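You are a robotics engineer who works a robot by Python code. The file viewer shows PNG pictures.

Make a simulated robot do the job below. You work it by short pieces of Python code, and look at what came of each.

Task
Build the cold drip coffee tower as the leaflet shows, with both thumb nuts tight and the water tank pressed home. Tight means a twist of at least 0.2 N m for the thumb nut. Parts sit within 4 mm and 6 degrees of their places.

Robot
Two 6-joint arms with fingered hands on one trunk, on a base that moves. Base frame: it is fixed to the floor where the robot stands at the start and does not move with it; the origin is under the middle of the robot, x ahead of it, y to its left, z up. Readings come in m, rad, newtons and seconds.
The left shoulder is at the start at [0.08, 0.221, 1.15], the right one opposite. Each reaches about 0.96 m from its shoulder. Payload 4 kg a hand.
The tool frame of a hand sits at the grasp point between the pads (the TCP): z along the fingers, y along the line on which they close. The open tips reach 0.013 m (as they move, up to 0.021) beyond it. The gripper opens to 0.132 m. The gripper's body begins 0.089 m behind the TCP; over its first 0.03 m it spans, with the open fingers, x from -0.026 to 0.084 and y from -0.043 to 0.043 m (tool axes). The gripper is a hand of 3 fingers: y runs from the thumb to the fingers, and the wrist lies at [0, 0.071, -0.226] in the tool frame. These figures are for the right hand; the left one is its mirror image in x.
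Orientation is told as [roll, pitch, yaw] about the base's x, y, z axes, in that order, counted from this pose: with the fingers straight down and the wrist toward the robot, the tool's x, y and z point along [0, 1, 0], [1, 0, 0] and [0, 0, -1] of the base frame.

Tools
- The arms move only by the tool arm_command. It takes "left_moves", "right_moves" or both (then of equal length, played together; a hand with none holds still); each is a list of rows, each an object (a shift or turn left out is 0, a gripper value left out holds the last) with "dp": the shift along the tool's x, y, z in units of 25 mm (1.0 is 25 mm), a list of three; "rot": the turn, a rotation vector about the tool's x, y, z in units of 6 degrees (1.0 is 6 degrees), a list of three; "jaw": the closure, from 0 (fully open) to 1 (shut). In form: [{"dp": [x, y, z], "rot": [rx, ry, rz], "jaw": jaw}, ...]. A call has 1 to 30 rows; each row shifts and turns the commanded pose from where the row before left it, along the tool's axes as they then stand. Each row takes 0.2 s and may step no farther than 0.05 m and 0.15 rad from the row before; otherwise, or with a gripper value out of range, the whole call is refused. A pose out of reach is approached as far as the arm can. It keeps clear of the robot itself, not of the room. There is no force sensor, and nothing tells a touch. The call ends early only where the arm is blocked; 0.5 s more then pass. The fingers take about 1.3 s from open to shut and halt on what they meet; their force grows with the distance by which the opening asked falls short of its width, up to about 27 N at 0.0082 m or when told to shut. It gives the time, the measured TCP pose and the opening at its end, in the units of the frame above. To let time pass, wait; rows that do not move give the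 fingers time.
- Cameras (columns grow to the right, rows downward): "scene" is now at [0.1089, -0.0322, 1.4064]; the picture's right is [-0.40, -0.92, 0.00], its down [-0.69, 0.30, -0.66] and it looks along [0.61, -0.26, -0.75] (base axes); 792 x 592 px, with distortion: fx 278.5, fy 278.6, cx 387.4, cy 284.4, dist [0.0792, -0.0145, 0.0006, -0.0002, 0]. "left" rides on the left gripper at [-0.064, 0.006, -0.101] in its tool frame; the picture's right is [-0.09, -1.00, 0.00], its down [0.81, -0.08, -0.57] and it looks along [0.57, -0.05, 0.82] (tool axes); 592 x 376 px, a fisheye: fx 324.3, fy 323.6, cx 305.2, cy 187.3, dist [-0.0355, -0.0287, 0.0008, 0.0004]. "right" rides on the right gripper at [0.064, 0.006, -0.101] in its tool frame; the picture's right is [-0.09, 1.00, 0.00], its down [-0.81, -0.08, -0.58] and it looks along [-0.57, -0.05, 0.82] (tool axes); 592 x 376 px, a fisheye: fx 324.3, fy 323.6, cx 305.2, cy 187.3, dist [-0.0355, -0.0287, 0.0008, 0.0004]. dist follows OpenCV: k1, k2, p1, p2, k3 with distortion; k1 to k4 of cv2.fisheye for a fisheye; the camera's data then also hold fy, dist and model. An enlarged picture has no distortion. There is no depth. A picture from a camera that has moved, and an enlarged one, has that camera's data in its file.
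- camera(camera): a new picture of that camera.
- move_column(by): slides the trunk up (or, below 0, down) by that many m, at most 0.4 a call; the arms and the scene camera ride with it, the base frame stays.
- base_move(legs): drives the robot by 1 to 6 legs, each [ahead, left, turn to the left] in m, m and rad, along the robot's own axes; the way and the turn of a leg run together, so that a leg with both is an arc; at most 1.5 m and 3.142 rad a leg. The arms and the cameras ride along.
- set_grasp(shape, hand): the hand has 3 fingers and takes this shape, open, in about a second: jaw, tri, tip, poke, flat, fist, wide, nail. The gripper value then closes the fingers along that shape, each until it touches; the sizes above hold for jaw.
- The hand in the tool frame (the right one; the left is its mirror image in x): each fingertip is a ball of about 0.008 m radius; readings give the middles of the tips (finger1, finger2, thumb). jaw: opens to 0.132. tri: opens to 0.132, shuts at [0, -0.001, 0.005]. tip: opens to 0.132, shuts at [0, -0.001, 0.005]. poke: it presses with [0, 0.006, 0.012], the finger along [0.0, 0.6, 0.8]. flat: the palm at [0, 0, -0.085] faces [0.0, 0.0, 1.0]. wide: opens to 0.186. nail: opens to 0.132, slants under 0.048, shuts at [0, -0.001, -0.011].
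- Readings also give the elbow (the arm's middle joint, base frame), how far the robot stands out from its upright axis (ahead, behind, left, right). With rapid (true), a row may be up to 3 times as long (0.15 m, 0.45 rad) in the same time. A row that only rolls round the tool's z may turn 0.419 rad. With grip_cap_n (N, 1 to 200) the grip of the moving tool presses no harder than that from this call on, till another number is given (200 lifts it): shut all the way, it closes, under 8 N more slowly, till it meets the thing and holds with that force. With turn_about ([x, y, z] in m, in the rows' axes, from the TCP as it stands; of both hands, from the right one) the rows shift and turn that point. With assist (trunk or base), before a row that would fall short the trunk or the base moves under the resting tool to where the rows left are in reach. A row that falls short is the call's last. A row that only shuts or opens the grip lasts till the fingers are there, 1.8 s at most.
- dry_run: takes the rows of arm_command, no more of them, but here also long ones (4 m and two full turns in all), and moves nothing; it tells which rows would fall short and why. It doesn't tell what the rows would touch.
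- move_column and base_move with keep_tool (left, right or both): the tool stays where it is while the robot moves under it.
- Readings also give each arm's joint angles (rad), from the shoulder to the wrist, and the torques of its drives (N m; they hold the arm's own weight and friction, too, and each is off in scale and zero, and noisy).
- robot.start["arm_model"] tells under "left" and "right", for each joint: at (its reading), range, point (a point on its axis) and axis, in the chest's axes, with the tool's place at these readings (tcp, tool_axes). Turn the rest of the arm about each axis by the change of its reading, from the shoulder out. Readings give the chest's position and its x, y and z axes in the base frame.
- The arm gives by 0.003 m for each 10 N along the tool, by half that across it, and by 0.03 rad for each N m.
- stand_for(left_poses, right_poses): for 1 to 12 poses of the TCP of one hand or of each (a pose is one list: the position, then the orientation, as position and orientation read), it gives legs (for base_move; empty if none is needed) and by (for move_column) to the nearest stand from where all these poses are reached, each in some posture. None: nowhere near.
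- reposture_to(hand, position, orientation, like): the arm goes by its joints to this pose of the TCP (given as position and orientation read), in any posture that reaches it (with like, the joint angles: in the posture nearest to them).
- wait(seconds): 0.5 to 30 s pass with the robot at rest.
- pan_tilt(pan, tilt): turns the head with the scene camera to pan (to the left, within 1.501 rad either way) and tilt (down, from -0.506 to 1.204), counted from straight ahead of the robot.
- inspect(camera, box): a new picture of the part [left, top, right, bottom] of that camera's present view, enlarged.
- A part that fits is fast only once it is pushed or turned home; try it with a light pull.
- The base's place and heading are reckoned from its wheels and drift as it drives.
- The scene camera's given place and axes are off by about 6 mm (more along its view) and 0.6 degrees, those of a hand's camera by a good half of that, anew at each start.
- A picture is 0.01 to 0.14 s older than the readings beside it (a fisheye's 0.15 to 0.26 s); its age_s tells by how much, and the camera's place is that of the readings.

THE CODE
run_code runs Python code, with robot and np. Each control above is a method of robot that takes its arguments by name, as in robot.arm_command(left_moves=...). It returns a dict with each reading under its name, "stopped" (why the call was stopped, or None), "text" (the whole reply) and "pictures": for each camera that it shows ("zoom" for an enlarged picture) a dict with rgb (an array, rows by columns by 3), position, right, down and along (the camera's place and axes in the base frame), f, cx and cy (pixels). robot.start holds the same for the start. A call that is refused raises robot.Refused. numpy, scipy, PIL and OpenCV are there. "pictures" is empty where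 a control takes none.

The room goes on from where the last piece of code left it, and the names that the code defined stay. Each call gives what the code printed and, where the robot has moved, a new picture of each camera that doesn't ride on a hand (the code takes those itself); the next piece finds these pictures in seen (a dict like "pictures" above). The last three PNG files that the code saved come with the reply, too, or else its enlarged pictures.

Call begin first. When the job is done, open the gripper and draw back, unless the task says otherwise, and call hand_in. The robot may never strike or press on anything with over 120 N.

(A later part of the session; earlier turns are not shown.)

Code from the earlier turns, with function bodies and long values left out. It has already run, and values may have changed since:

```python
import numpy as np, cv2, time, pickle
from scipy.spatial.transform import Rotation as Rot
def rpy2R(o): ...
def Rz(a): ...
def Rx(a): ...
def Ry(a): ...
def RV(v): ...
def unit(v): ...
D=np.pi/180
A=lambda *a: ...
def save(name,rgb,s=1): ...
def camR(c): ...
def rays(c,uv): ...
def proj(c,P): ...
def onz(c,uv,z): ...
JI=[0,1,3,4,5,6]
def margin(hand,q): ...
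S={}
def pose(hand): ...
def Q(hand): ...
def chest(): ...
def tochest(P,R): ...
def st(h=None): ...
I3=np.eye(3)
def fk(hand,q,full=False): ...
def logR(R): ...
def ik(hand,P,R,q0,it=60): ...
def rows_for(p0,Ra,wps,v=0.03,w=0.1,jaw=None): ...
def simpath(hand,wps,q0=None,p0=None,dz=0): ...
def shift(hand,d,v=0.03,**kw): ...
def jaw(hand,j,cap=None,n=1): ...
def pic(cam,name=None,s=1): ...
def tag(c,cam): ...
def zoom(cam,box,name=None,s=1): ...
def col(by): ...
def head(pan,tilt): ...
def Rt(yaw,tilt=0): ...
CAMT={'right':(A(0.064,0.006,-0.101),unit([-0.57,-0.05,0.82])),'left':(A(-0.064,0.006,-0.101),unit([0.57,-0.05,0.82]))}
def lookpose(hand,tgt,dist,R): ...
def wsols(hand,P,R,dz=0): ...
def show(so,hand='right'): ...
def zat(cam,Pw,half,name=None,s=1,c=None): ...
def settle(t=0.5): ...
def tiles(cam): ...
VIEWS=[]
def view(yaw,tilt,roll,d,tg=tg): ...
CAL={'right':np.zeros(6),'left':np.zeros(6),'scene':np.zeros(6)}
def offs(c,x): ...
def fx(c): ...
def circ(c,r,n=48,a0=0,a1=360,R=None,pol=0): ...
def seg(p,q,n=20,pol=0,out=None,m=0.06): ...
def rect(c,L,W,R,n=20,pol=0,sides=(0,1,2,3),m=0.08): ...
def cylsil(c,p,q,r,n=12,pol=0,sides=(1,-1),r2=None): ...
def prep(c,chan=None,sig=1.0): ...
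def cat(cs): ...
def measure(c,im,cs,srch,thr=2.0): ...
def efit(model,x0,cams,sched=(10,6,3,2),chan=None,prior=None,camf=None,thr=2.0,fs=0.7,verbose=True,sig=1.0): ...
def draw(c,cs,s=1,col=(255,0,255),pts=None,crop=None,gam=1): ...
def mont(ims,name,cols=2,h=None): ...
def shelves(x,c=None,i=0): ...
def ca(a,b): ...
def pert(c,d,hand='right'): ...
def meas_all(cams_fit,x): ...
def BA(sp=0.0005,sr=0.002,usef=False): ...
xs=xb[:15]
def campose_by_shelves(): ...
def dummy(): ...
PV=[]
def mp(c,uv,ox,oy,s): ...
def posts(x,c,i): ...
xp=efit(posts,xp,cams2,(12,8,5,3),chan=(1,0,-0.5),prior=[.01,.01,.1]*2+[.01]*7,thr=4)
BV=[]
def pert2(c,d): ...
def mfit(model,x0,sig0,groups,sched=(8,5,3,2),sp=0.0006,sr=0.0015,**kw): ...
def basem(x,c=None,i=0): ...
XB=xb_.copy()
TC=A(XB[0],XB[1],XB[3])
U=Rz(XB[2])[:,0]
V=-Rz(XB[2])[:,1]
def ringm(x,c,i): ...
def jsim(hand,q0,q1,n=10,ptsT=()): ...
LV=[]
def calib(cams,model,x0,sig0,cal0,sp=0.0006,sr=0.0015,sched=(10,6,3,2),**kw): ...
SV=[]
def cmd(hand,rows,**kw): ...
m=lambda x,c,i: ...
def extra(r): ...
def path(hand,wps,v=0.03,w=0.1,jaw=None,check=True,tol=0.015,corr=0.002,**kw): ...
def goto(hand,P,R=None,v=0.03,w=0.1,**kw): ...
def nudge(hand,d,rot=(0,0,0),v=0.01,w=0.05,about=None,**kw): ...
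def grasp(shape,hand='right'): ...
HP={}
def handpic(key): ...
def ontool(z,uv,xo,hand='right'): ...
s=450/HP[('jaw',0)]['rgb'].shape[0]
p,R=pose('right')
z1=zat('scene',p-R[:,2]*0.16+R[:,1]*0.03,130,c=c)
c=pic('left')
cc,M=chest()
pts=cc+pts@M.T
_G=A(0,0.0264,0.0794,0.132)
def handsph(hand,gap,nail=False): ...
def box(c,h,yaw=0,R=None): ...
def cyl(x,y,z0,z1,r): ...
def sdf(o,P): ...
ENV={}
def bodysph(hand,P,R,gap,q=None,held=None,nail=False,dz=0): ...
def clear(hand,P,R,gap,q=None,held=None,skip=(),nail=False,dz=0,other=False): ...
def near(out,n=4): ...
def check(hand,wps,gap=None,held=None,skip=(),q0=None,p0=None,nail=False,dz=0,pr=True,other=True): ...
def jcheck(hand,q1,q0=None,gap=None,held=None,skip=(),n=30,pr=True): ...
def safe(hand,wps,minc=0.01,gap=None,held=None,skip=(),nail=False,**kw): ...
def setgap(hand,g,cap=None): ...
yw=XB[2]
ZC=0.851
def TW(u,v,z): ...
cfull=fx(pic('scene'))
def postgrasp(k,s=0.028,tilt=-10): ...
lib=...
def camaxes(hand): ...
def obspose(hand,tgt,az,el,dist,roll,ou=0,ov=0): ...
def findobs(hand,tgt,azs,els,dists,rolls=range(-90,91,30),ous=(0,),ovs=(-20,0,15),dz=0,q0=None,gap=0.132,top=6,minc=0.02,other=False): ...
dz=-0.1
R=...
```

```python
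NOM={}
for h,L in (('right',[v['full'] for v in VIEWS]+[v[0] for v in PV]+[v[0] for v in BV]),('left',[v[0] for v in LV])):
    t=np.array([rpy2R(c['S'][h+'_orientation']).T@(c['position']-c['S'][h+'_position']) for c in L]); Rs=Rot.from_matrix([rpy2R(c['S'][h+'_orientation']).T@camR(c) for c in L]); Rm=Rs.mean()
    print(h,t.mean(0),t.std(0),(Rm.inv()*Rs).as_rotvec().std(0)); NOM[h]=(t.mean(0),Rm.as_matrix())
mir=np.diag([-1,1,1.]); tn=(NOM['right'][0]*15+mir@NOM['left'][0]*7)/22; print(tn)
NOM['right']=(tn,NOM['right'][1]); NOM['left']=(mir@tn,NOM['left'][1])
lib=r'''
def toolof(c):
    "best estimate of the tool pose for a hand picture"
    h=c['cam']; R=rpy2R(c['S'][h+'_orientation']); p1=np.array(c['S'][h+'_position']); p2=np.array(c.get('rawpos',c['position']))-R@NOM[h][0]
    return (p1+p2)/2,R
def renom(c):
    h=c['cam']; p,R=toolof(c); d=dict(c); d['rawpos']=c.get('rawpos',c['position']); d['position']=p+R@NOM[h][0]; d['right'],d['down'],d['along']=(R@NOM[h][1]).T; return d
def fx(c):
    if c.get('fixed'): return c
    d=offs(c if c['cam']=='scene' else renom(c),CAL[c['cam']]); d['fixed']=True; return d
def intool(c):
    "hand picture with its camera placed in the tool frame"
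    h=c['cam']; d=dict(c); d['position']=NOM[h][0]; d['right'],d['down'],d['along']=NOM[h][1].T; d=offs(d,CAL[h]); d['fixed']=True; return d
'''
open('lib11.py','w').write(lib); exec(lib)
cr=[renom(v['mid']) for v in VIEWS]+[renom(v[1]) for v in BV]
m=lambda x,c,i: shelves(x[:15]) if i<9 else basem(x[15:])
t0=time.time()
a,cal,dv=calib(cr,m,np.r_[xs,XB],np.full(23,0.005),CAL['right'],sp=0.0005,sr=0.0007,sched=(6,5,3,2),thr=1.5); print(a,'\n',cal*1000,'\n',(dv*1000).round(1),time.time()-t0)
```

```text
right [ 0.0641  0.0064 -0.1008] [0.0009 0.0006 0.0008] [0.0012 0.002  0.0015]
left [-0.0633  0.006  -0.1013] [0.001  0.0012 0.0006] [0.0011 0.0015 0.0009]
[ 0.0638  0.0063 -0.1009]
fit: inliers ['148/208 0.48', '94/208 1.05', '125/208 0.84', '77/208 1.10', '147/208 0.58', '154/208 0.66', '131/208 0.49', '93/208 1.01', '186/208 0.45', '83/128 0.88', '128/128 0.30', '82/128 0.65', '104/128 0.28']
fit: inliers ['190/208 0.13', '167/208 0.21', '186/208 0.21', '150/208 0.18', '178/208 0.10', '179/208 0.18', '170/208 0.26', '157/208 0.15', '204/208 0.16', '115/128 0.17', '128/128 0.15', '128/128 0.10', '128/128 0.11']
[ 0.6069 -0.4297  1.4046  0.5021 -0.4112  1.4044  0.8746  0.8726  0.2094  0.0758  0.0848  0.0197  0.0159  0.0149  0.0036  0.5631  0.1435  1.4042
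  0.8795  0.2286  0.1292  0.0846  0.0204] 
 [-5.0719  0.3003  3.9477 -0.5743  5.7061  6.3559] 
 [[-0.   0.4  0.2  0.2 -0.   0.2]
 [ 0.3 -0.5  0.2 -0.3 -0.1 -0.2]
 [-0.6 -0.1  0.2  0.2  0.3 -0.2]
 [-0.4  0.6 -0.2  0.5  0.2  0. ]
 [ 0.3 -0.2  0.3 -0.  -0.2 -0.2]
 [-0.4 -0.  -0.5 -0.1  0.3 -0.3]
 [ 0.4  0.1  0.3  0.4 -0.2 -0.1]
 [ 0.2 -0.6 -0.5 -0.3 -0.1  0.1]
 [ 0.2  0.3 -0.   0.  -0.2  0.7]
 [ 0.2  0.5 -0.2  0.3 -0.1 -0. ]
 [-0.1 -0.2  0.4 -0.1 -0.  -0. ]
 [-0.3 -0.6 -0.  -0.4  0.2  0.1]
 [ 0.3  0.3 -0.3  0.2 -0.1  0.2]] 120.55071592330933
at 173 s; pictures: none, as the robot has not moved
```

```python
CAL['right']=cal.copy(); xs=a[:15].copy(); XB=a[15:].copy(); XB[7]=0.0206
TC=A(XB[0],XB[1],XB[3]); yw=XB[2]; U=Rz(yw)[:,0]; V=-Rz(yw)[:,1]; HU=0.0847
cl=[renom(v[1]) for v in LV]
a,cal,dv=calib(cl,lambda x,c,i: basem(np.r_[x,XB[4:]]),XB[:4],A(3e-4,3e-4,1e-3,3e-4),CAL['left'],sp=0.0005,sr=0.0005,sched=(6,5,3,2),thr=1.5); print(a-XB[:4],cal*1000,'\n',(dv*1000).round(1))
CAL['left']=cal.copy()
xp[10]=0.137
xp,cf2,dv=mfit(posts,xp,[.005,.005,.05]*2+[.005]*7,[v[1:] for v in PV],(6,4,2),sp=0.0005,sr=0.0005,chan=(1,0,-0.5),thr=4); print(xp)
pickle.dump(dict(CAL=CAL,NOM=NOM,XB=XB,xs=xs,xp=xp),open('cal.pkl','wb'))
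safe('right',[(A(0.58,-0.35,1.22),Rt(-130,50))])
col(-0.1); st()
Pg,Rg=postgrasp(1); setgap('right',0.045)
safe('right',[(Pg+A(0,0,0.12),Rg),(Pg+A(0,0,0.035),Rg)]); settle(); head(-0.45,0.8); st('right')
c=pic('right'); z=zat('right',Pg,110,c=c); save('a.png',draw(fx(z),posts(xp,z,0),1.3))
```

```text
fit: inliers ['43/128 1.28', '122/128 0.26', '118/128 0.41', '124/128 0.43', '91/128 0.82', '110/128 0.50', '74/128 0.69']
fit: inliers ['120/128 0.13', '125/128 0.09', '127/128 0.14', '128/128 0.15', '111/128 0.15', '125/128 0.14', '128/128 0.15']
[ 0.0001 -0.0002  0.0001 -0.    ] [-1.1143  1.9681  1.8702 -1.3777  4.5653  2.794 ] 
 [[-0.3  0.8  0.3  0.3  0.1  0.1]
 [-0.1 -0.1 -0.4  0.   0.   0. ]
 [-0.1 -0.4  0.2 -0.2  0.   0. ]
 [-0.1  0.   0.4 -0.1  0.1 -0.1]
 [-0.   0.6 -0.2  0.2  0.  -0.1]
 [ 0.3  0.1 -0.1  0.  -0.1 -0.1]
 [ 0.1 -0.7 -0.2 -0.3 -0.  -0.1]]
fit: inliers ['63/270 0.12', '113/270 0.14', '65/270 0.08', '74/270 0.20', '113/270 0.21', '67/270 0.24']
[ 0.7237 -0.4771 -1.739   0.6827 -0.4702 -1.7389  0.873   0.0197  0.0138  0.1294  0.1376  0.024   0.003 ]
path err 0.0000 margin 0.09 jump 0.13 minq1 -0.20 q [ 0.22  0.11  0.    2.32  0.31 -1.41  1.84] | rack 156.8(thd0), counter 290.8(elbow), tray 297.7(elbow), filter 301.6(f2d0)
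left [0.481, 0.4487, 1.0185] [-0.7, 0.004, 2.006] gap 0.1321 q [0.773, -0.021, 0.0, 2.208, 0.892, -1.7, 1.325]
right [0.5818, -0.3487, 1.1203] [0.87, 0.004, -2.269] gap 0.1322 q [0.225, 0.101, 0.0, 2.327, 0.316, -1.405, 1.833]
t 178.8 base [-0.0003, -0.0022, 0.001] chest [0.0024, 0.0003, 1.4007] stopped None
path err 0.0000 margin 0.14 jump 0.07 minq1 0.13 q [ 0.53  0.66  0.    1.04  0.4  -1.1   2.77] | postA2 20.3(thd0), mid 26.6(f1d0), postB2 26.8(f1d0), postB1 29.2(f2d0)
right [0.6779, -0.4982, 0.9107] [-0.176, -0.005, 2.971] gap 0.0454 q [0.531, 0.656, 0.0, 1.047, 0.403, -1.107, 2.777]
t 188.3 base [-0.0003, -0.0022, 0.001] chest [0.0027, -0.0002, 1.4019] stopped None
at 188 s; pictures: scene, a.png
```

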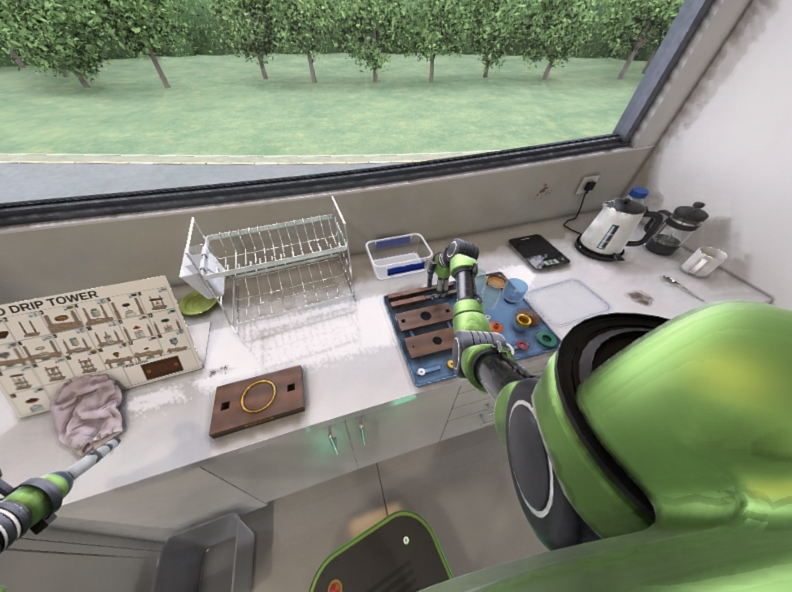

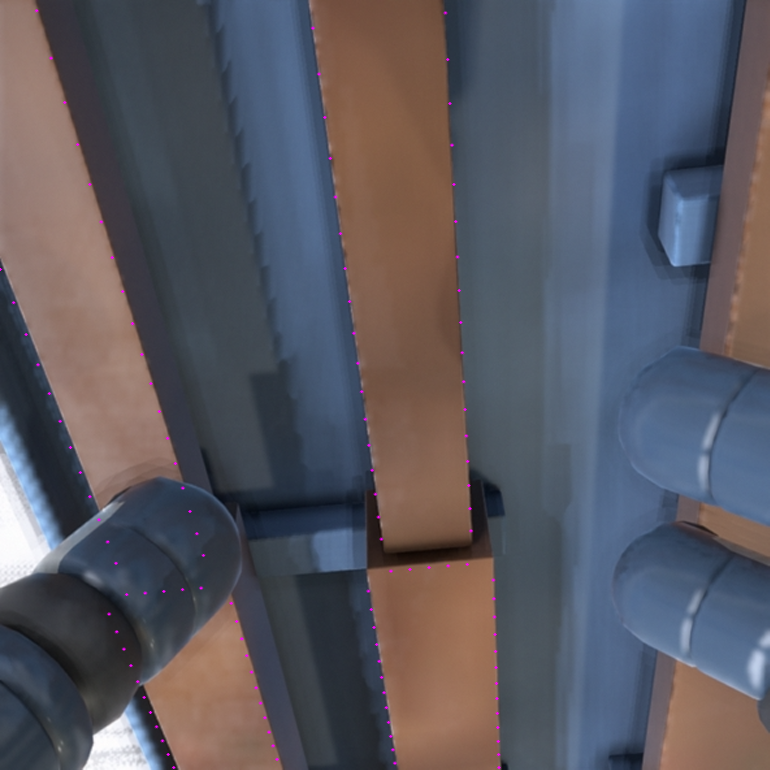

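```python
Pg,Rg=postgrasp(1); Pg=Pg+Rg[:,1]*0.0008
setgap('right',0.020); print(S['right_finger_gap'],S['right_fingertips'])
p,R=toolof(c); d=Pg-p; print(d,logR(Rg@R.T))
nudge('right',d*[1,1,0.5],logR(Rg@R.T),v=0.008); settle()
c=pic('right'); p,R=toolof(c); d=Pg-p; print(d)
nudge('right',d,v=0.006); settle()
c1_=pic('right'); p,R=toolof(c1_); print(Pg-p); z1=zat('right',Pg,110,c=c1_)
jaw('right',1,cap=8); print(S['right_finger_gap'],S['right_fingertips'])
jaw('right',1,cap=30); settle(); print(S['right_finger_gap'],S['right_fingertips'])
z2=zat('right',Pg,110)
mont([draw(fx(z),posts(xp,z,0)) for z in (z1,z2)],'a.png')
```

```text
0.0194 [[0.0123, 0.0171, 0.0054], [-0.0121, 0.0171, 0.0051], [0.0007, -0.0179, 0.0039]]
[-0.0008  0.0006 -0.0323] [-0.0023 -0.0047  0.0025]
[ 0.0014  0.001  -0.0172]
[-0.0012 -0.0008  0.0011]
0.0116 [[0.0112, 0.0129, 0.0049], [-0.0124, 0.0139, 0.0052], [0.0002, -0.014, 0.0044]]
0.0119 [[0.0112, 0.0129, 0.0049], [-0.0121, 0.0134, 0.005], [0.0004, -0.0113, 0.0027]]
at 195 s; pictures: scene, a.png
```

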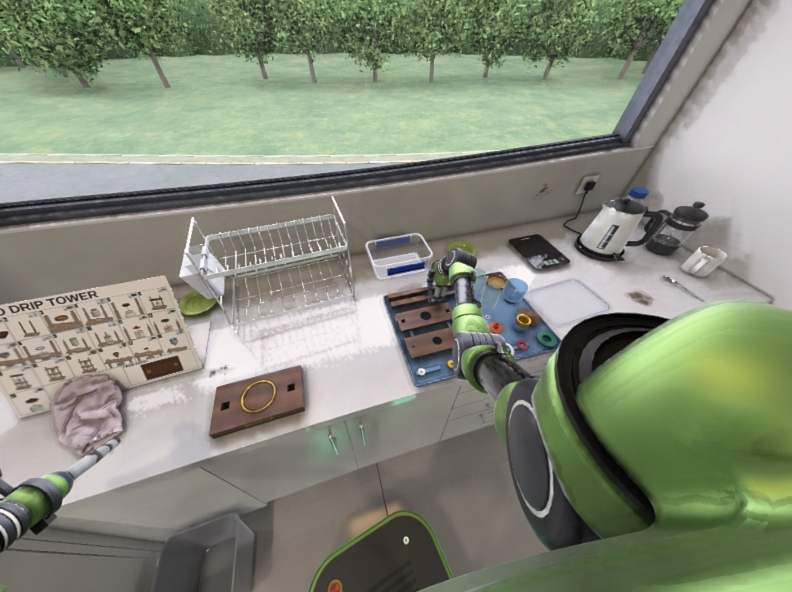

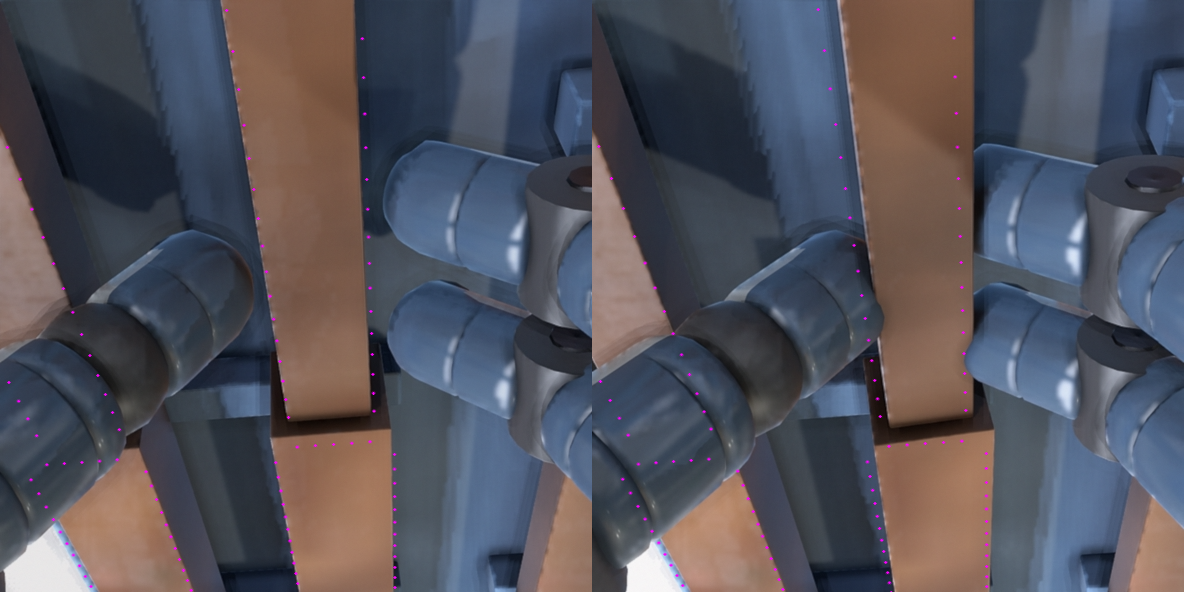

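```python
nudge('right',[0,0,0.03],v=0.008); shift('right',[0,0,0.12],v=0.02); settle(); st('right')
lib=r'''
_measure0=measure if '_measure0' not in globals() else _measure0
def measure(c,im,cs,srch,thr=2.0):
    t,n,ok=_measure0(c,im,cs,srch,thr)
    ok=ok&np.concatenate([np.broadcast_to(k.get('vis',True),len(k['P'])) for k in cs])
    if c.get('occ') is not None: ok&=~occluded(c,np.vstack([k['P'] for k in cs]))
    return t,n,ok
def occluded(c,Pw):
    W=c['occ']; d=Pw-c['position']; L=np.linalg.norm(d,axis=1); d=d/L[:,None]; o=W[:,:3]-c['position']
    t=d@o.T; t=np.clip(t,0,L[:,None]); dist2=(o*o).sum(1)[None]-2*t*(d@o.T)+t*t
    return (dist2<W[:,3]**2).any(1)
def addocc(c,hands=('left','right'),infl=0.002,tool=False,nail=False):
    "mark the hands as occluders"
    W=[]
    for h in ([c['cam']] if tool else hands):
        s,L=handsph(h,c['S'][h+'_finger_gap'],nail or c['S'][h+'_shape']=='nail')
        if h==c['cam']: s=s[[l[0] in 'ft' for l in L]]
        p,R=(np.zeros(3),I3) if tool else (np.array(c['S'][h+'_position']),rpy2R(c['S'][h+'_orientation']))
        W.append(np.c_[p+s[:,:3]@R.T,s[:,3]+infl])
    c['occ']=np.vstack(W); return c
def boxedges(c,C,R,h,n=(20,5,5),axes=(0,1,2),m=0.05,silonly=False):
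    out=[]; v=(np.array(c['position'])-C)@R
    for a in axes:
        b,d=[k for k in range(3) if k!=a]
        for sb in(1,-1):
            for sd in(1,-1):
                o=R[:,b]*sb*h[b]+R[:,d]*sd*h[d]; e=seg(C+o-R[:,a]*h[a],C+o+R[:,a]*h[a],n[a],0,unit(o),m)
                fb=(sb*v[b]-h[b])/np.linalg.norm(v); fd=(sd*v[d]-h[d])/np.linalg.norm(v)
                e['vis']=bool((fb>0)!=(fd>0)) if silonly else bool(fb>0 or fd>0); out.append(e)
    return out
PL1,PL2,PLS,PW1,PW2=0.131,0.139,0.164,0.0198,0.0139
def postm(c,C,R,stud=True):
    "C: shoulder centre, R[:,0] toward the stud"
    ex=R[:,0]
    cs=boxedges(c,C-ex*PL1/2,R,(PL1/2,PW1/2,PW1/2),(24,4,4),m=0.04,axes=(0,))+boxedges(c,C+ex*PL2/2,R,(PL2/2,PW2/2,PW2/2),(20,3,3),axes=(0,),m=0.1)
    cs+=boxedges(c,C-ex*(PL1-0.0008)/2,R,((PL1-0.0008)/2,PW1/2,PW1/2),(24,4,4),m=0.25,axes=(1,2))
    if stud: cs+=cylsil(c,C+ex*(PL2+0.002),C+ex*(PLS-0.003),0.003,6)
    return cs
def vis_only(c,cs):
    out=[]
    for k in cs:
        v=np.array(np.broadcast_to(k.get('vis',True),len(k['P'])))
        if c.get('occ') is not None: v&=~occluded(c,k['P'])
        if v.any(): out.append(dict(P=k['P'][v]))
    return out
def drawv(c,cs,s=1,**kw): return draw(c,vis_only(c,cs),s,**kw)
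def T6(x,C0,R0_): return C0+x[:3],RV(x[3:6])@R0_
'''
open('lib12.py','w').write(lib); exec(lib)
# expected pose in the tool frame
Pg,Rg=postgrasp(1); Rp=Rg.T@Rz(xp[5]); Cp=Rg.T@(A(xp[3],xp[4],xp[6])-Pg)
c=pic('right'); zs=[zoom('right',b) for b in ([200,0,400,200],[200,176,400,376])]
ct=[addocc(intool(z),tool=True) for z in zs]
x=efit(lambda x,c,i:postm(c,*T6(x,Cp,Rp)),np.zeros(6),ct,(30,20,12,6,3,2),prior=[.003]*3+[.15,.03,.03],thr=1.5); print(x)
mont([drawv(k,postm(k,*T6(x,Cp,Rp))) for k in ct],'a.png')
```

```text
right [0.6794, -0.4982, 1.0275] [-0.182, 0.007, 2.972] gap 0.012 q [0.531, 0.716, 0.0, 1.285, 0.374, -1.372, 2.894]
t 198.2 base [-0.0003, -0.0022, 0.001] chest [0.0028, -0.0003, 1.4019] stopped None
fit: inliers ['24/220 0.44', '63/220 0.26']
[ 0.0012  0.0005  0.0003  0.0668  0.0248 -0.0004]
at 198 s; pictures: scene, a.png
```

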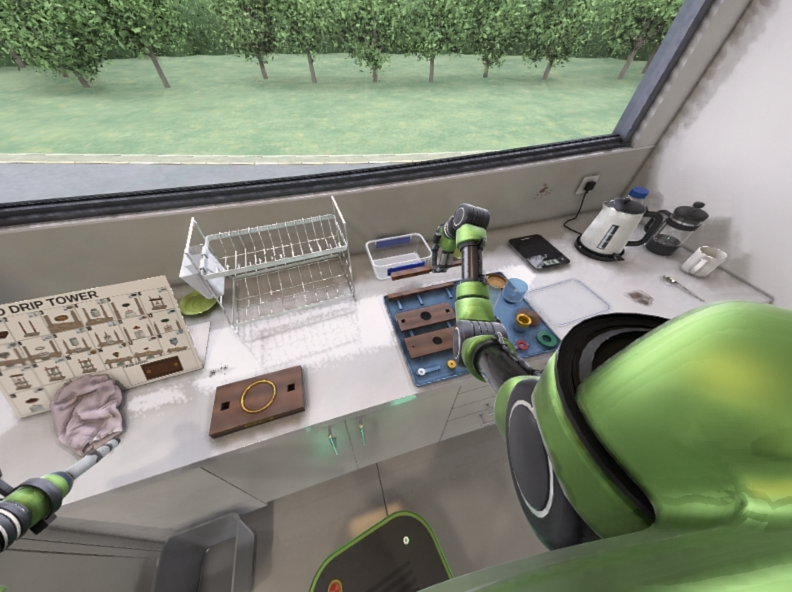

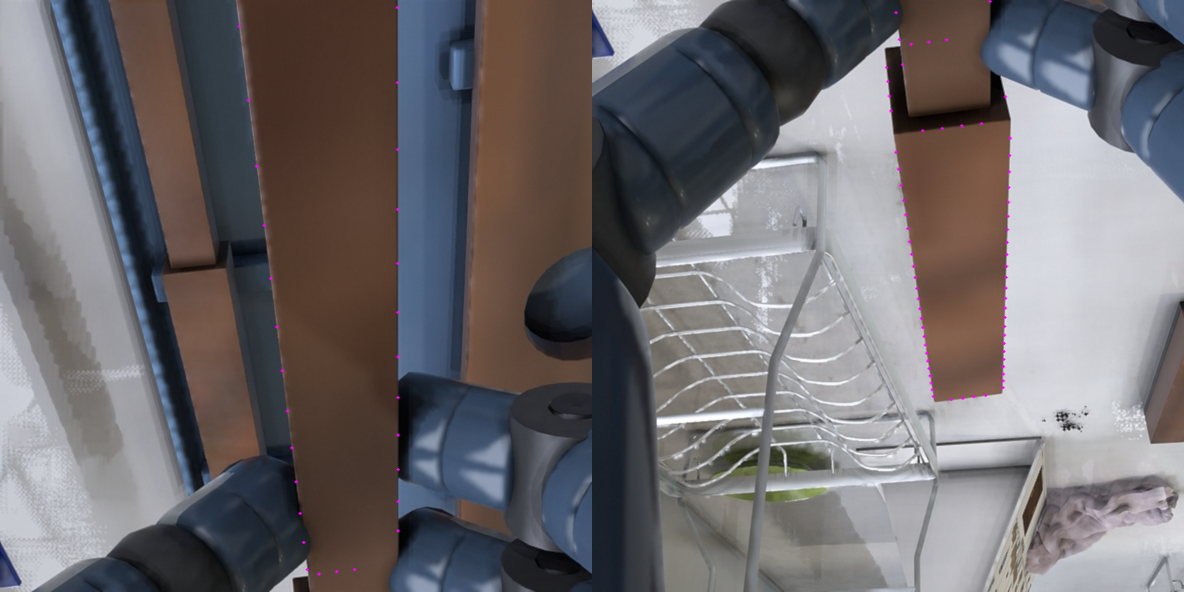

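```python
HC,HR=T6(x,Cp,Rp)   # held post in the tool frame
def heldpost(): return np.array([np.r_[HC+HR[:,0]*s,0.014 if s<0 else 0.01] for s in np.linspace(-0.12,0.16,16)])
RPW=Rt(yw/D-180,80)@Rp; print(RPW)
RPW=np.array([[0,0,1.],U*np.sign(RPW[:,1]@U),np.cross([0,0,1.],U*np.sign(RPW[:,1]@U))]).T; print(RPW)
def tool_for(Cw,Rw): 
    R=Rw@HR.T; return np.array(Cw)-R@HC,R
def post_at(u,h): return tool_for(TW(u,0,TC[2]+h+PL1),RPW)
for k in ('postB1','postB2'): ENV.pop(k,None)
Ph,Rh=post_at(HU,0.03)
wps=[(A(0.66,-0.42,1.12),Rt(-150,15)),(A(0.62,-0.15,1.17),Rt(-115,55)),(Ph+A(0,0,0.06),Rh),(Ph,Rh)]
s=check('right',wps,held=heldpost()); print(s['qs'][:,6].max())
Po,Ro=obspose('left',TW(HU,0,0.89),105,35,0.3,-90,-15,15)
s=check('left',[(Po+A(0,0,0.05),Ro),(Po,Ro)])
```

```text
[[ 0.      0.1658 -0.9862]
 [-0.      0.9862  0.1658]
 [ 1.      0.      0.    ]]
[[ 0.      0.1658 -0.9862]
 [ 0.      0.9862  0.1658]
 [ 1.      0.      0.    ]]
path err 0.0000 margin 0.15 jump 0.07 minq1 0.18 q [-1.03  0.35  0.    1.48 -0.95 -0.69  2.61] | base 27.4(held), counter 55.5(held), carafe 72.7(held), otherarm 75.8(palm/thp0)
2.85057451690757
path err 0.0000 margin 0.31 jump 0.06 minq1 -0.01 q [ 0.72  0.2   0.    1.35  2.03 -1.61  1.13] | cloth 39.8(f2d0), counter 93.1(f1d0), leaflet 127.2(f2d0), base 144.1(f1d0)
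at 198 s; pictures: none, as the robot has not moved
```

```python
safe('left',[(Po+A(0,0,0.05),Ro),(Po,Ro)])
safe('right',wps,held=heldpost(),v=0.025,w=0.08); head(0.3,0.85); settle(); st()
def postlook(u,h):
    tgt=TW(u,0,TC[2]+h/2); g=[]
    c=pic('right'); g.append([zat('right',tgt,45,c=c),zoom('right',[170,126,420,376])])
    c=pic('left'); g.append([zat('left',tgt,45,c=c),zat('left',tgt+A(0,0,0.07),140,c=c)])
    c=pic('scene'); g.append([zat('scene',tgt+A(0,0,0.06),66,c=c)])
    for gg in g:
        for z in gg: addocc(z)
    return g
def heldworld():
    p,R=pose('right'); return p+R@HC,R@HR
g=postlook(HU,0.03); Cw,Rw=heldworld()
mont([drawv(fx(z),postm(fx(z),Cw,Rw)+basem(XB)) for gg in g for z in gg],'a.png',3,420)
```

```text
path err 0.0000 margin 0.31 jump 0.06 minq1 -0.01 q [ 0.72  0.2   0.    1.35  2.03 -1.61  1.13] | cloth 39.8(f2d0), counter 93.1(f1d0), leaflet 127.2(f2d0), base 144.1(f1d0)
path err 0.0000 margin 0.15 jump 0.07 minq1 0.18 q [-1.03  0.35  0.    1.48 -0.95 -0.69  2.61] | base 27.4(held), counter 55.5(held), otherarm 56.7(thp0/thd), carafe 72.7(held)
left [0.5989, 0.3687, 1.0236] [-1.128, 1.134, 1.386] gap 0.1321 q [0.724, 0.194, 0.0, 1.374, 2.03, -1.599, 1.136]
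right [0.5742, 0.2293, 1.0682] [1.368, -0.019, -1.806] gap 0.0112 q [-1.031, 0.351, 0.0, 1.487, -0.951, -0.702, 2.609]
t 214.5 base [-0.0003, -0.0022, 0.001] chest [0.0024, 0.0012, 1.4023] stopped None
at 214 s; pictures: scene, a.png
```

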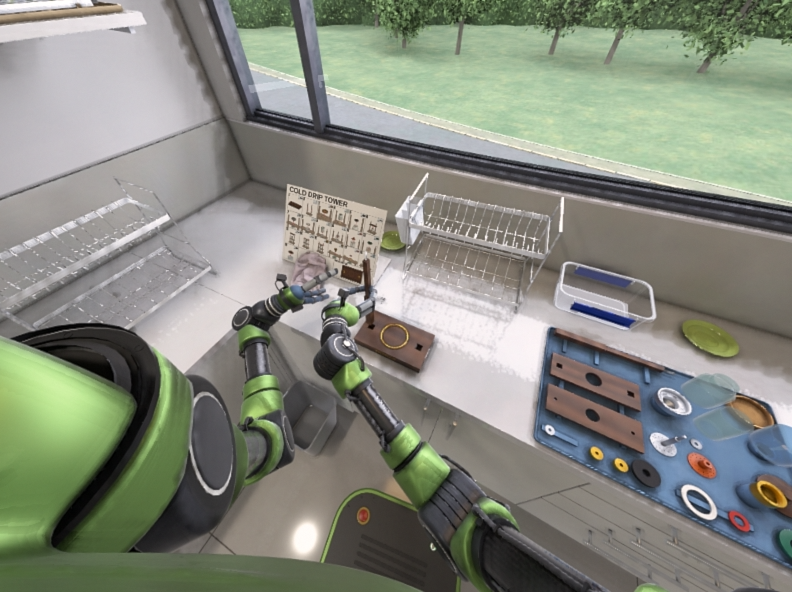

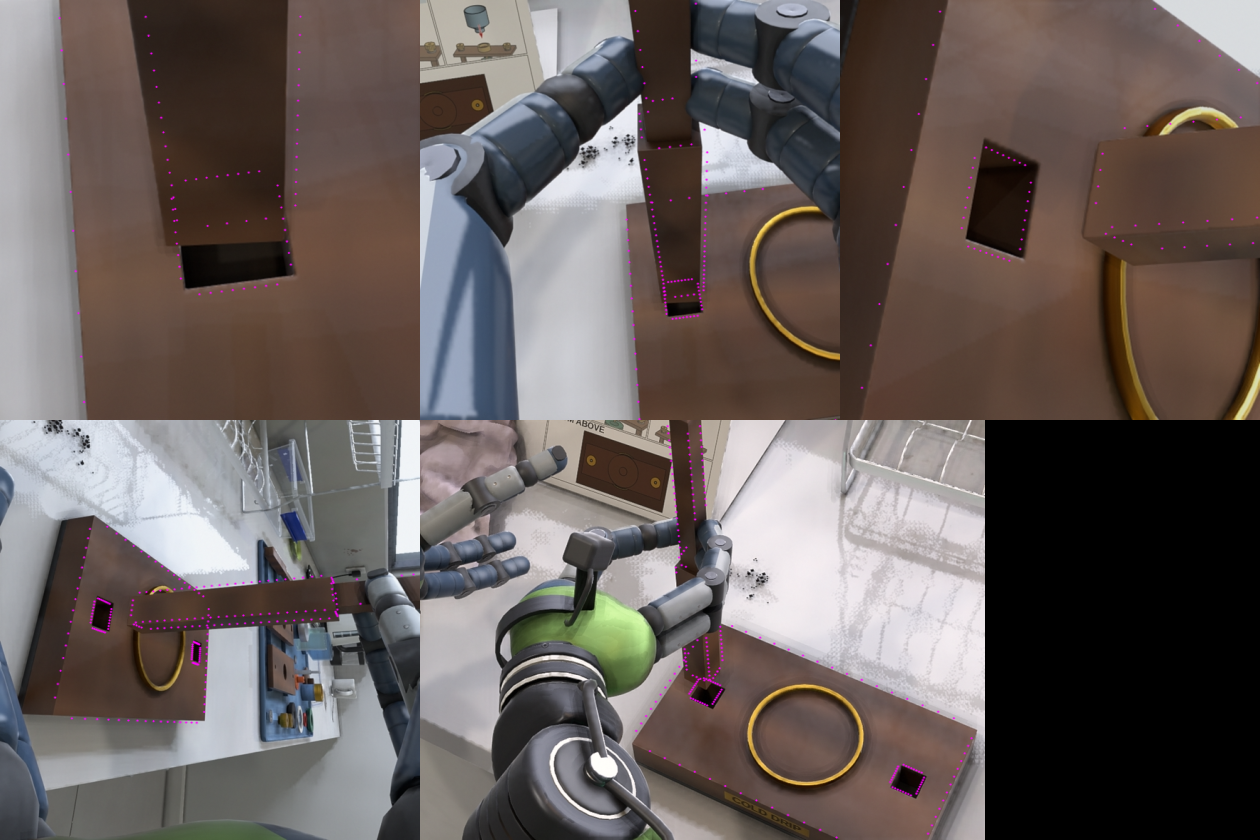

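```python
def postm(c,C,R,stud=True):
    ex=R[:,0]
    cs=boxedges(c,C-ex*PL1/2,R,(PL1/2,PW1/2,PW1/2),(30,4,4),m=0.03,axes=(0,))+boxedges(c,C+ex*PL2/2,R,(PL2/2,PW2/2,PW2/2),(20,3,3),axes=(0,),m=0.1)
    v=(np.array(c['position'])-C)@R
    for s0 in (0,-(PL1-0.001)):
        for b,d in((1,2),(2,1)):
            for sb in(1,-1):
                o=C+ex*s0+R[:,b]*sb*PW1/2; e=seg(o-R[:,d]*PW1/2,o+R[:,d]*PW1/2,6,0,R[:,b]*sb,0.15); e['vis']=bool(sb*v[b]>PW1/2); cs.append(e)
    if stud: cs+=cylsil(c,C+ex*(PL2+0.002),C+ex*(PLS-0.003),0.003,6)
    return cs
def postfit(g,Cw,Rw,coarse=True,name='a.png'):
    x=np.zeros(6); pr=[.004]*3+[.04,.04,.15]
    m=lambda x,c,i: postm(c,*T6(x,Cw,Rw))+basem(XB)
    if coarse:
        x,cf,dv=mfit(m,x,pr,[[g[0][1]],[g[1][1]],g[2]],(12,9,6,4),sp=0.0005,sr=0.0006,thr=1.0); Cw,Rw=T6(x,Cw,Rw)
    x,cf,dv=mfit(m,np.zeros(6),pr,g,(8,5,3,2),sp=0.0005,sr=0.0006,thr=0.8,sig=1.3); Cw,Rw=T6(x,Cw,Rw)
    mont([drawv(z,postm(z,Cw,Rw)+basem(XB),gam=0.7) for z in cf[:4]],name,4,340)
    print((dv*1000).round(1))
    return Cw,Rw
def postrep(Cw,Rw,u):
    b=Cw-Rw[:,0]*PL1-TW(u,0,TC[2]); rv=logR(Rw@RPW.T)
    print('bottom u,v,z mm',(A(b@U,b@V,b[2])*1000).round(2),'rot about U,V,Z deg',(A(rv@U,rv@V,rv[2])/D).round(2)); return b,rv
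Cw,Rw=postfit(g,Cw,Rw); b,rv=postrep(Cw,Rw,HU); print(S['right_fingertips'])
```

```text
fit: inliers ['111/388 0.46', '202/388 0.34', '177/388 0.45']
fit: inliers ['65/388 0.47', '110/388 0.30', '68/388 0.34', '202/388 0.35', '206/388 0.33']
[[-1.3  0.3  0.3  0.4  0.  -0.1]
 [-0.7  0.7 -0.8  0.6  0.9 -0.6]
 [-1.4  0.8  2.4  0.5 -1.4  0.6]]
bottom u,v,z mm [ 1.34 -2.84 27.98] rot about U,V,Z deg [ 1.08 -0.1  -4.49]
[[0.0124, 0.0112, 0.0035], [-0.0118, 0.0105, 0.0038], [0.0002, -0.0131, 0.0036]]
at 214 s; pictures: a.png
```

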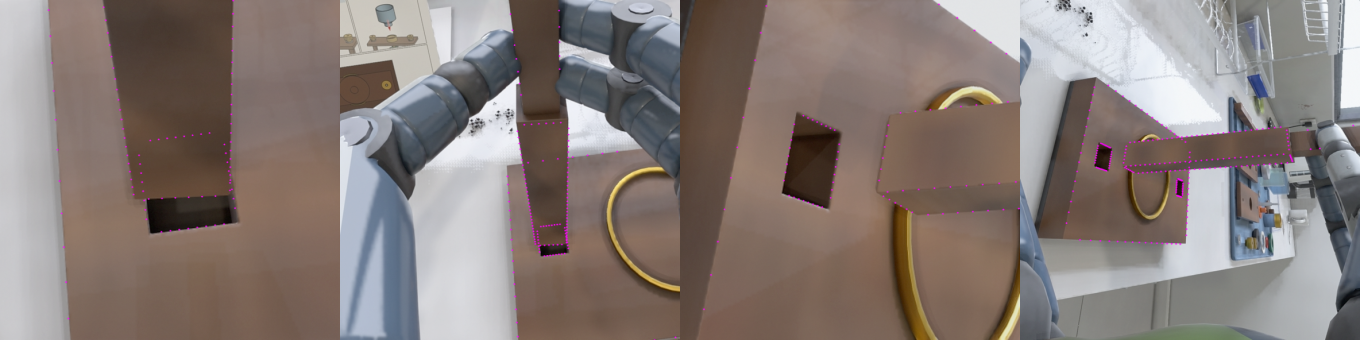

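```python
def postmove(Cw,Rw,u,h,rot=True,v=0.006):
    b,rv=postrep(Cw,Rw,u); foot=Cw-Rw[:,0]*PL1; d=-b+A(0,0,h); rv=rv if rot else np.zeros(3)
    nudge('right',d,-rv,v=v,w=0.03,about=foot); settle()
    Rn=RV(-rv)@Rw; return foot+d+Rn[:,0]*PL1,Rn
Cw,Rw=postmove(Cw,Rw,HU,0.005)
g=postlook(HU,0.005); Cw,Rw=postfit(g,Cw,Rw); b,rv=postrep(Cw,Rw,HU); print(S['right_fingertips'],S['right_finger_gap'])
```

```text
bottom u,v,z mm [ 1.34 -2.84 27.98] rot about U,V,Z deg [ 1.08 -0.1  -4.49]
fit: inliers ['99/388 0.48', '213/388 0.29', '154/388 0.53']
fit: inliers ['67/388 0.38', '102/388 0.27', '67/388 0.58', '208/388 0.23', '177/388 0.32']
[[-0.8 -0.3  0.1  0.  -0.   0. ]
 [-0.1  0.8 -0.3  0.2  0.5 -0.2]
 [-1.   0.6  1.9  0.6 -1.2  0.5]]
bottom u,v,z mm [1.75 1.05 4.46] rot about U,V,Z deg [-0.21  0.52  0.25]
[[0.0124, 0.0112, 0.0035], [-0.0118, 0.0105, 0.0038], [0.0002, -0.0131, 0.0036]] 0.0112
at 216 s; pictures: scene, a.png
```

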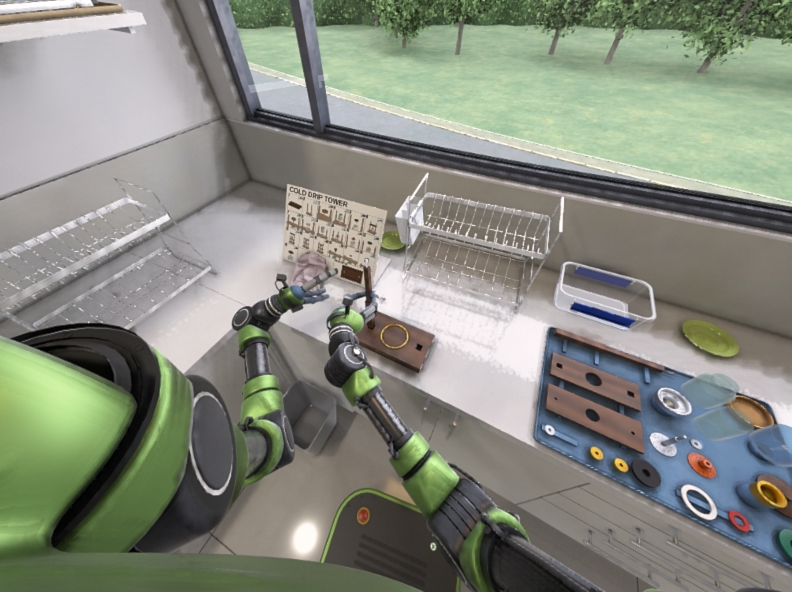

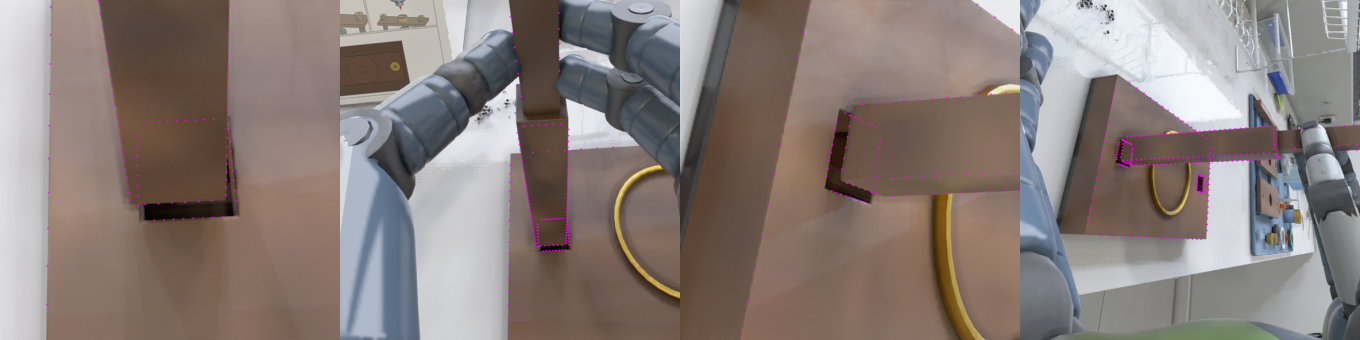

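```python
for it in range(3):
    Cw,Rw=postmove(Cw,Rw,HU,0.002,rot=False)
    g=postlook(HU,0.003); Cw,Rw=postfit(g,Cw,Rw,coarse=True); b,rv=postrep(Cw,Rw,HU)
    if np.hypot(b[0],b[1])<0.0005: break
mont([g[0][0]['rgb'],g[1][0]['rgb']],'a.png',2,500)
```

```text
bottom u,v,z mm [1.75 1.05 4.46] rot about U,V,Z deg [-0.21  0.52  0.25]
fit: inliers ['93/388 0.63', '209/388 0.27', '153/388 0.53']
fit: inliers ['51/388 0.59', '107/388 0.40', '57/388 0.41', '212/388 0.25', '171/388 0.42']
[[-0.7 -0.5  0.6 -0.  -0.2  0. ]
 [-0.2  0.7 -0.1  0.2  0.6 -0.2]
 [-0.7  0.8  1.1  0.5 -1.4  0.2]]
bottom u,v,z mm [0.09 0.14 2.71] rot about U,V,Z deg [-0.23  0.48  0.15]
at 217 s; pictures: scene, a.png
```

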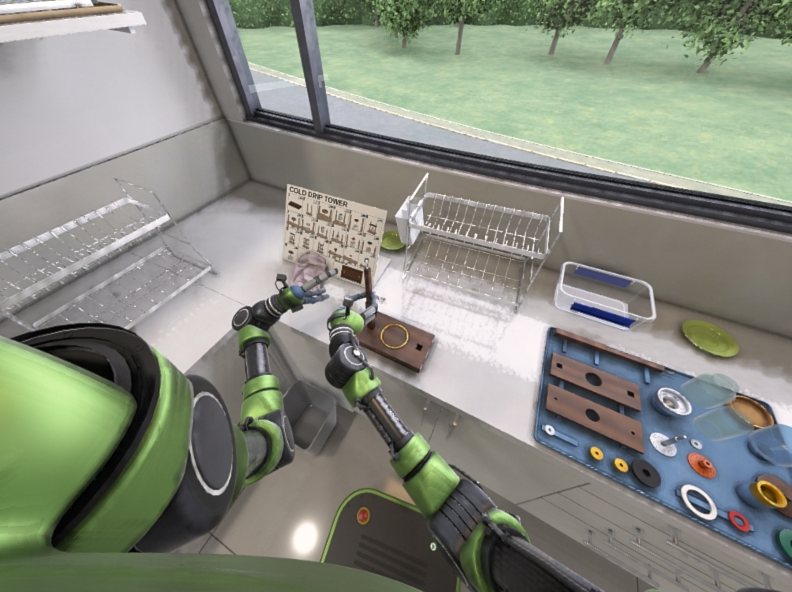

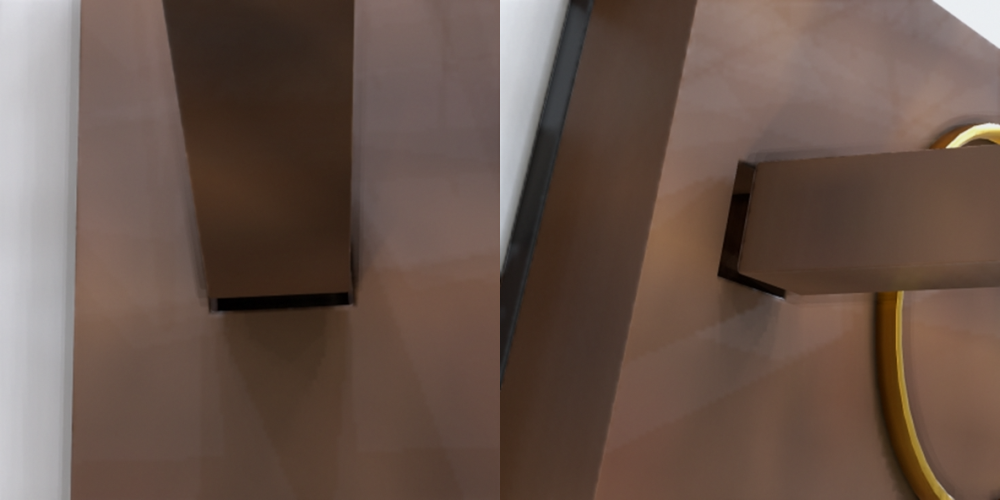

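```python
def wrench(hand,t0):
    "rough change of the outside force on the hand (N, world) from drive torques"
    q=Q(hand); p,R,pts,axs=fk(hand,q,True); J=np.array([np.cross(axs[i],p-pts[i]) for i in JI]); dt=(np.array(S[hand+'_joint torques'])-t0)[JI]
    w=A(1,1,1,2,2,2); return -np.linalg.lstsq(J*w[:,None],dt*w,rcond=None)[0]
t0_=np.array(S['right_joint torques']); print(t0_,S['right_position'])
nudge('right',[0,0,-0.007],v=0.002); settle(); print(S['right_joint torques'],wrench('right',t0_),S['right_position'],S['right_orientation'])
zl=zat('left',TW(HU,0,TC[2]),45); zr=zat('right',TW(HU,0,TC[2]),45); mont([zr['rgb'],zl['rgb']],'a.png',2,400)
```

```text
[ 0.91 13.91 -0.22 11.78 -0.76  0.48 -0.11] [0.5719, 0.2274, 1.0419]
[1.28, 13.49, -0.63, 12.28, -0.72, 0.35, -0.13] [ 0.7687  1.2226 -0.3788] [0.5723, 0.2271, 1.0356] [1.39, -0.008, -1.73]
at 219 s; pictures: scene, a.png
```

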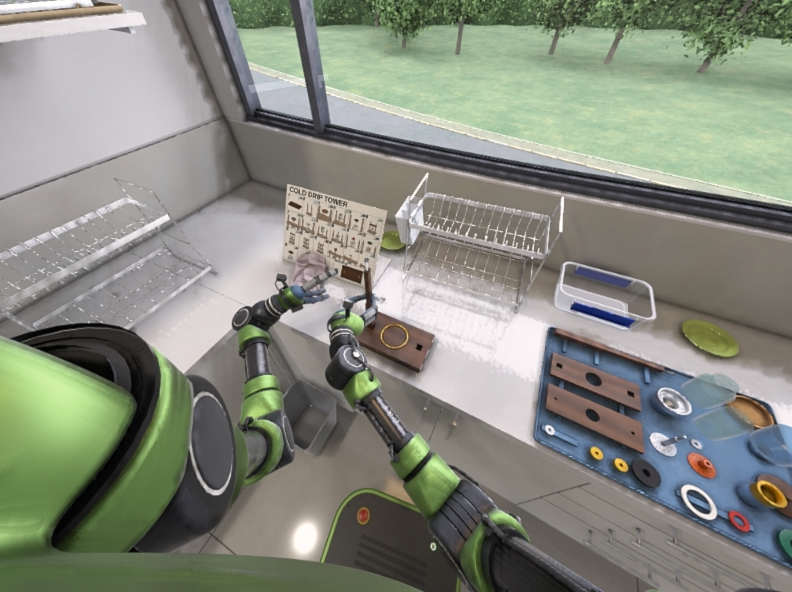

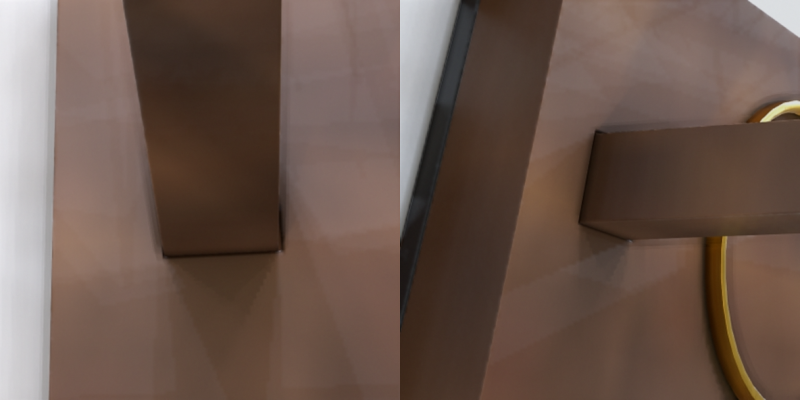

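```python
def descend(hand,steps,flim=8,d=(0,0,-1),t0=None):
    t0=np.array(S[hand+'_joint torques']) if t0 is None else t0; tot=0; z0=pose(hand)[0]
    for s in steps:
        nudge(hand,np.array(d,float)*s,v=0.002); settle(); tot+=s; F=wrench(hand,t0); p=pose(hand)[0]
        print('cmd %.1f moved %s F %s gap %.4f'%(tot*1000,((p-z0)*1000).round(1),F.round(1),S[hand+'_finger_gap']))
        if -F@np.array(d)>flim: break
    return tot,F
descend('right',[0.005,0.005,0.004,0.003,0.002,0.002,0.002],flim=6,t0=t0_)
Cw2=Cw-A(0,0,0.027)
g=postlook(HU,0.0); Cw2,Rw2=postfit(g,Cw2,Rw); b,rv=postrep(Cw2,Rw2,HU)
```

```text
cmd 5.0 moved [ 0.5 -1.2 -4.8] F [ 0.7  1.2 -0.4] gap 0.0112
cmd 10.0 moved [-0.8 -0.3 -9. ] F [ 1.   1.4 -0.1] gap 0.0112
cmd 14.0 moved [ -1.7  -1.  -13.9] F [ 2.4  2.1 -0.6] gap 0.0112
cmd 17.0 moved [ -1.7  -0.3 -17.5] F [ 2.5  1.8 -0.5] gap 0.0115
cmd 19.0 moved [ -1.2  -0.6 -18.4] F [ 1.6  1.6 -0.5] gap 0.0115
cmd 21.0 moved [ -1.7  -0.7 -18.7] F [0.2 0.7 3.8] gap 0.0115
cmd 23.0 moved [ -2.5   0.  -19.7] F [-1.4 -0.5  9. ] gap 0.0116
fit: inliers ['91/388 0.42', '201/388 0.32', '132/388 0.59']
fit: inliers ['52/388 0.48', '96/388 0.35', '53/388 0.43', '170/388 0.38', '146/388 0.45']
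[[-0.1 -0.9  0.4 -0.3 -0.3 -0.1]
 [-0.1  0.6 -0.1  0.1  0.4 -0.3]
 [-0.5  0.4  1.7  1.1 -0.8  0.1]]
bottom u,v,z mm [ -0.     0.62 -20.5 ] rot about U,V,Z deg [-0.81  0.57  1.53]
at 228 s; pictures: scene, a.png
```

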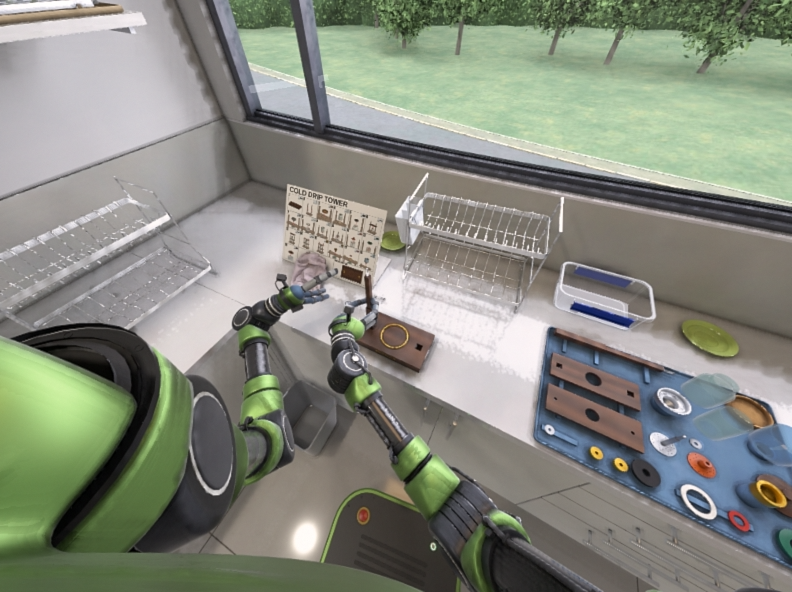

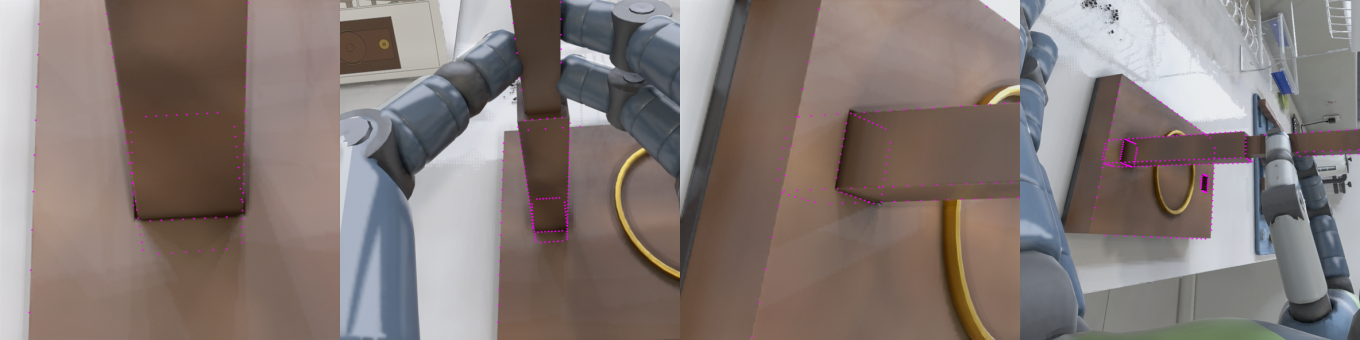

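```python
descend('right',[0.0015,0.0015],flim=18,t0=t0_)
zl=zat('left',TW(HU,0,0.985),45); 
descend('right',[0.003,0.003,0.002,0.002],flim=6,d=(0,0,1),t0=t0_)
zl2=zat('left',TW(HU,0,0.985),45)
mont([draw(fx(z),postm(fx(z),TW(HU,0,TC[2]-0.0243+PL1),RPW)) for z in (zl,zl2)],'a.png',2,500)
```

```text
cmd 1.5 moved [-0.1 -0.5  0. ] F [-2.1 -0.8 11. ] gap 0.0116
cmd 3.0 moved [ 0.2  0.  -0.3] F [-4.3 -2.6 15.3] gap 0.0116
cmd 3.0 moved [1.8 1.3 0.6] F [-1.1 -0.5  9.3] gap 0.0116
cmd 6.0 moved [ 2.5 -0.2  1.7] F [-0.4 -0.   3.7] gap 0.0116
cmd 8.0 moved [2.4 0.  2.3] F [0.5 1.1 0. ] gap 0.0116
cmd 10.0 moved [ 0.4 -0.7  3.7] F [ 1.7  1.5 -0.5] gap 0.0116
at 235 s; pictures: scene, a.png
```

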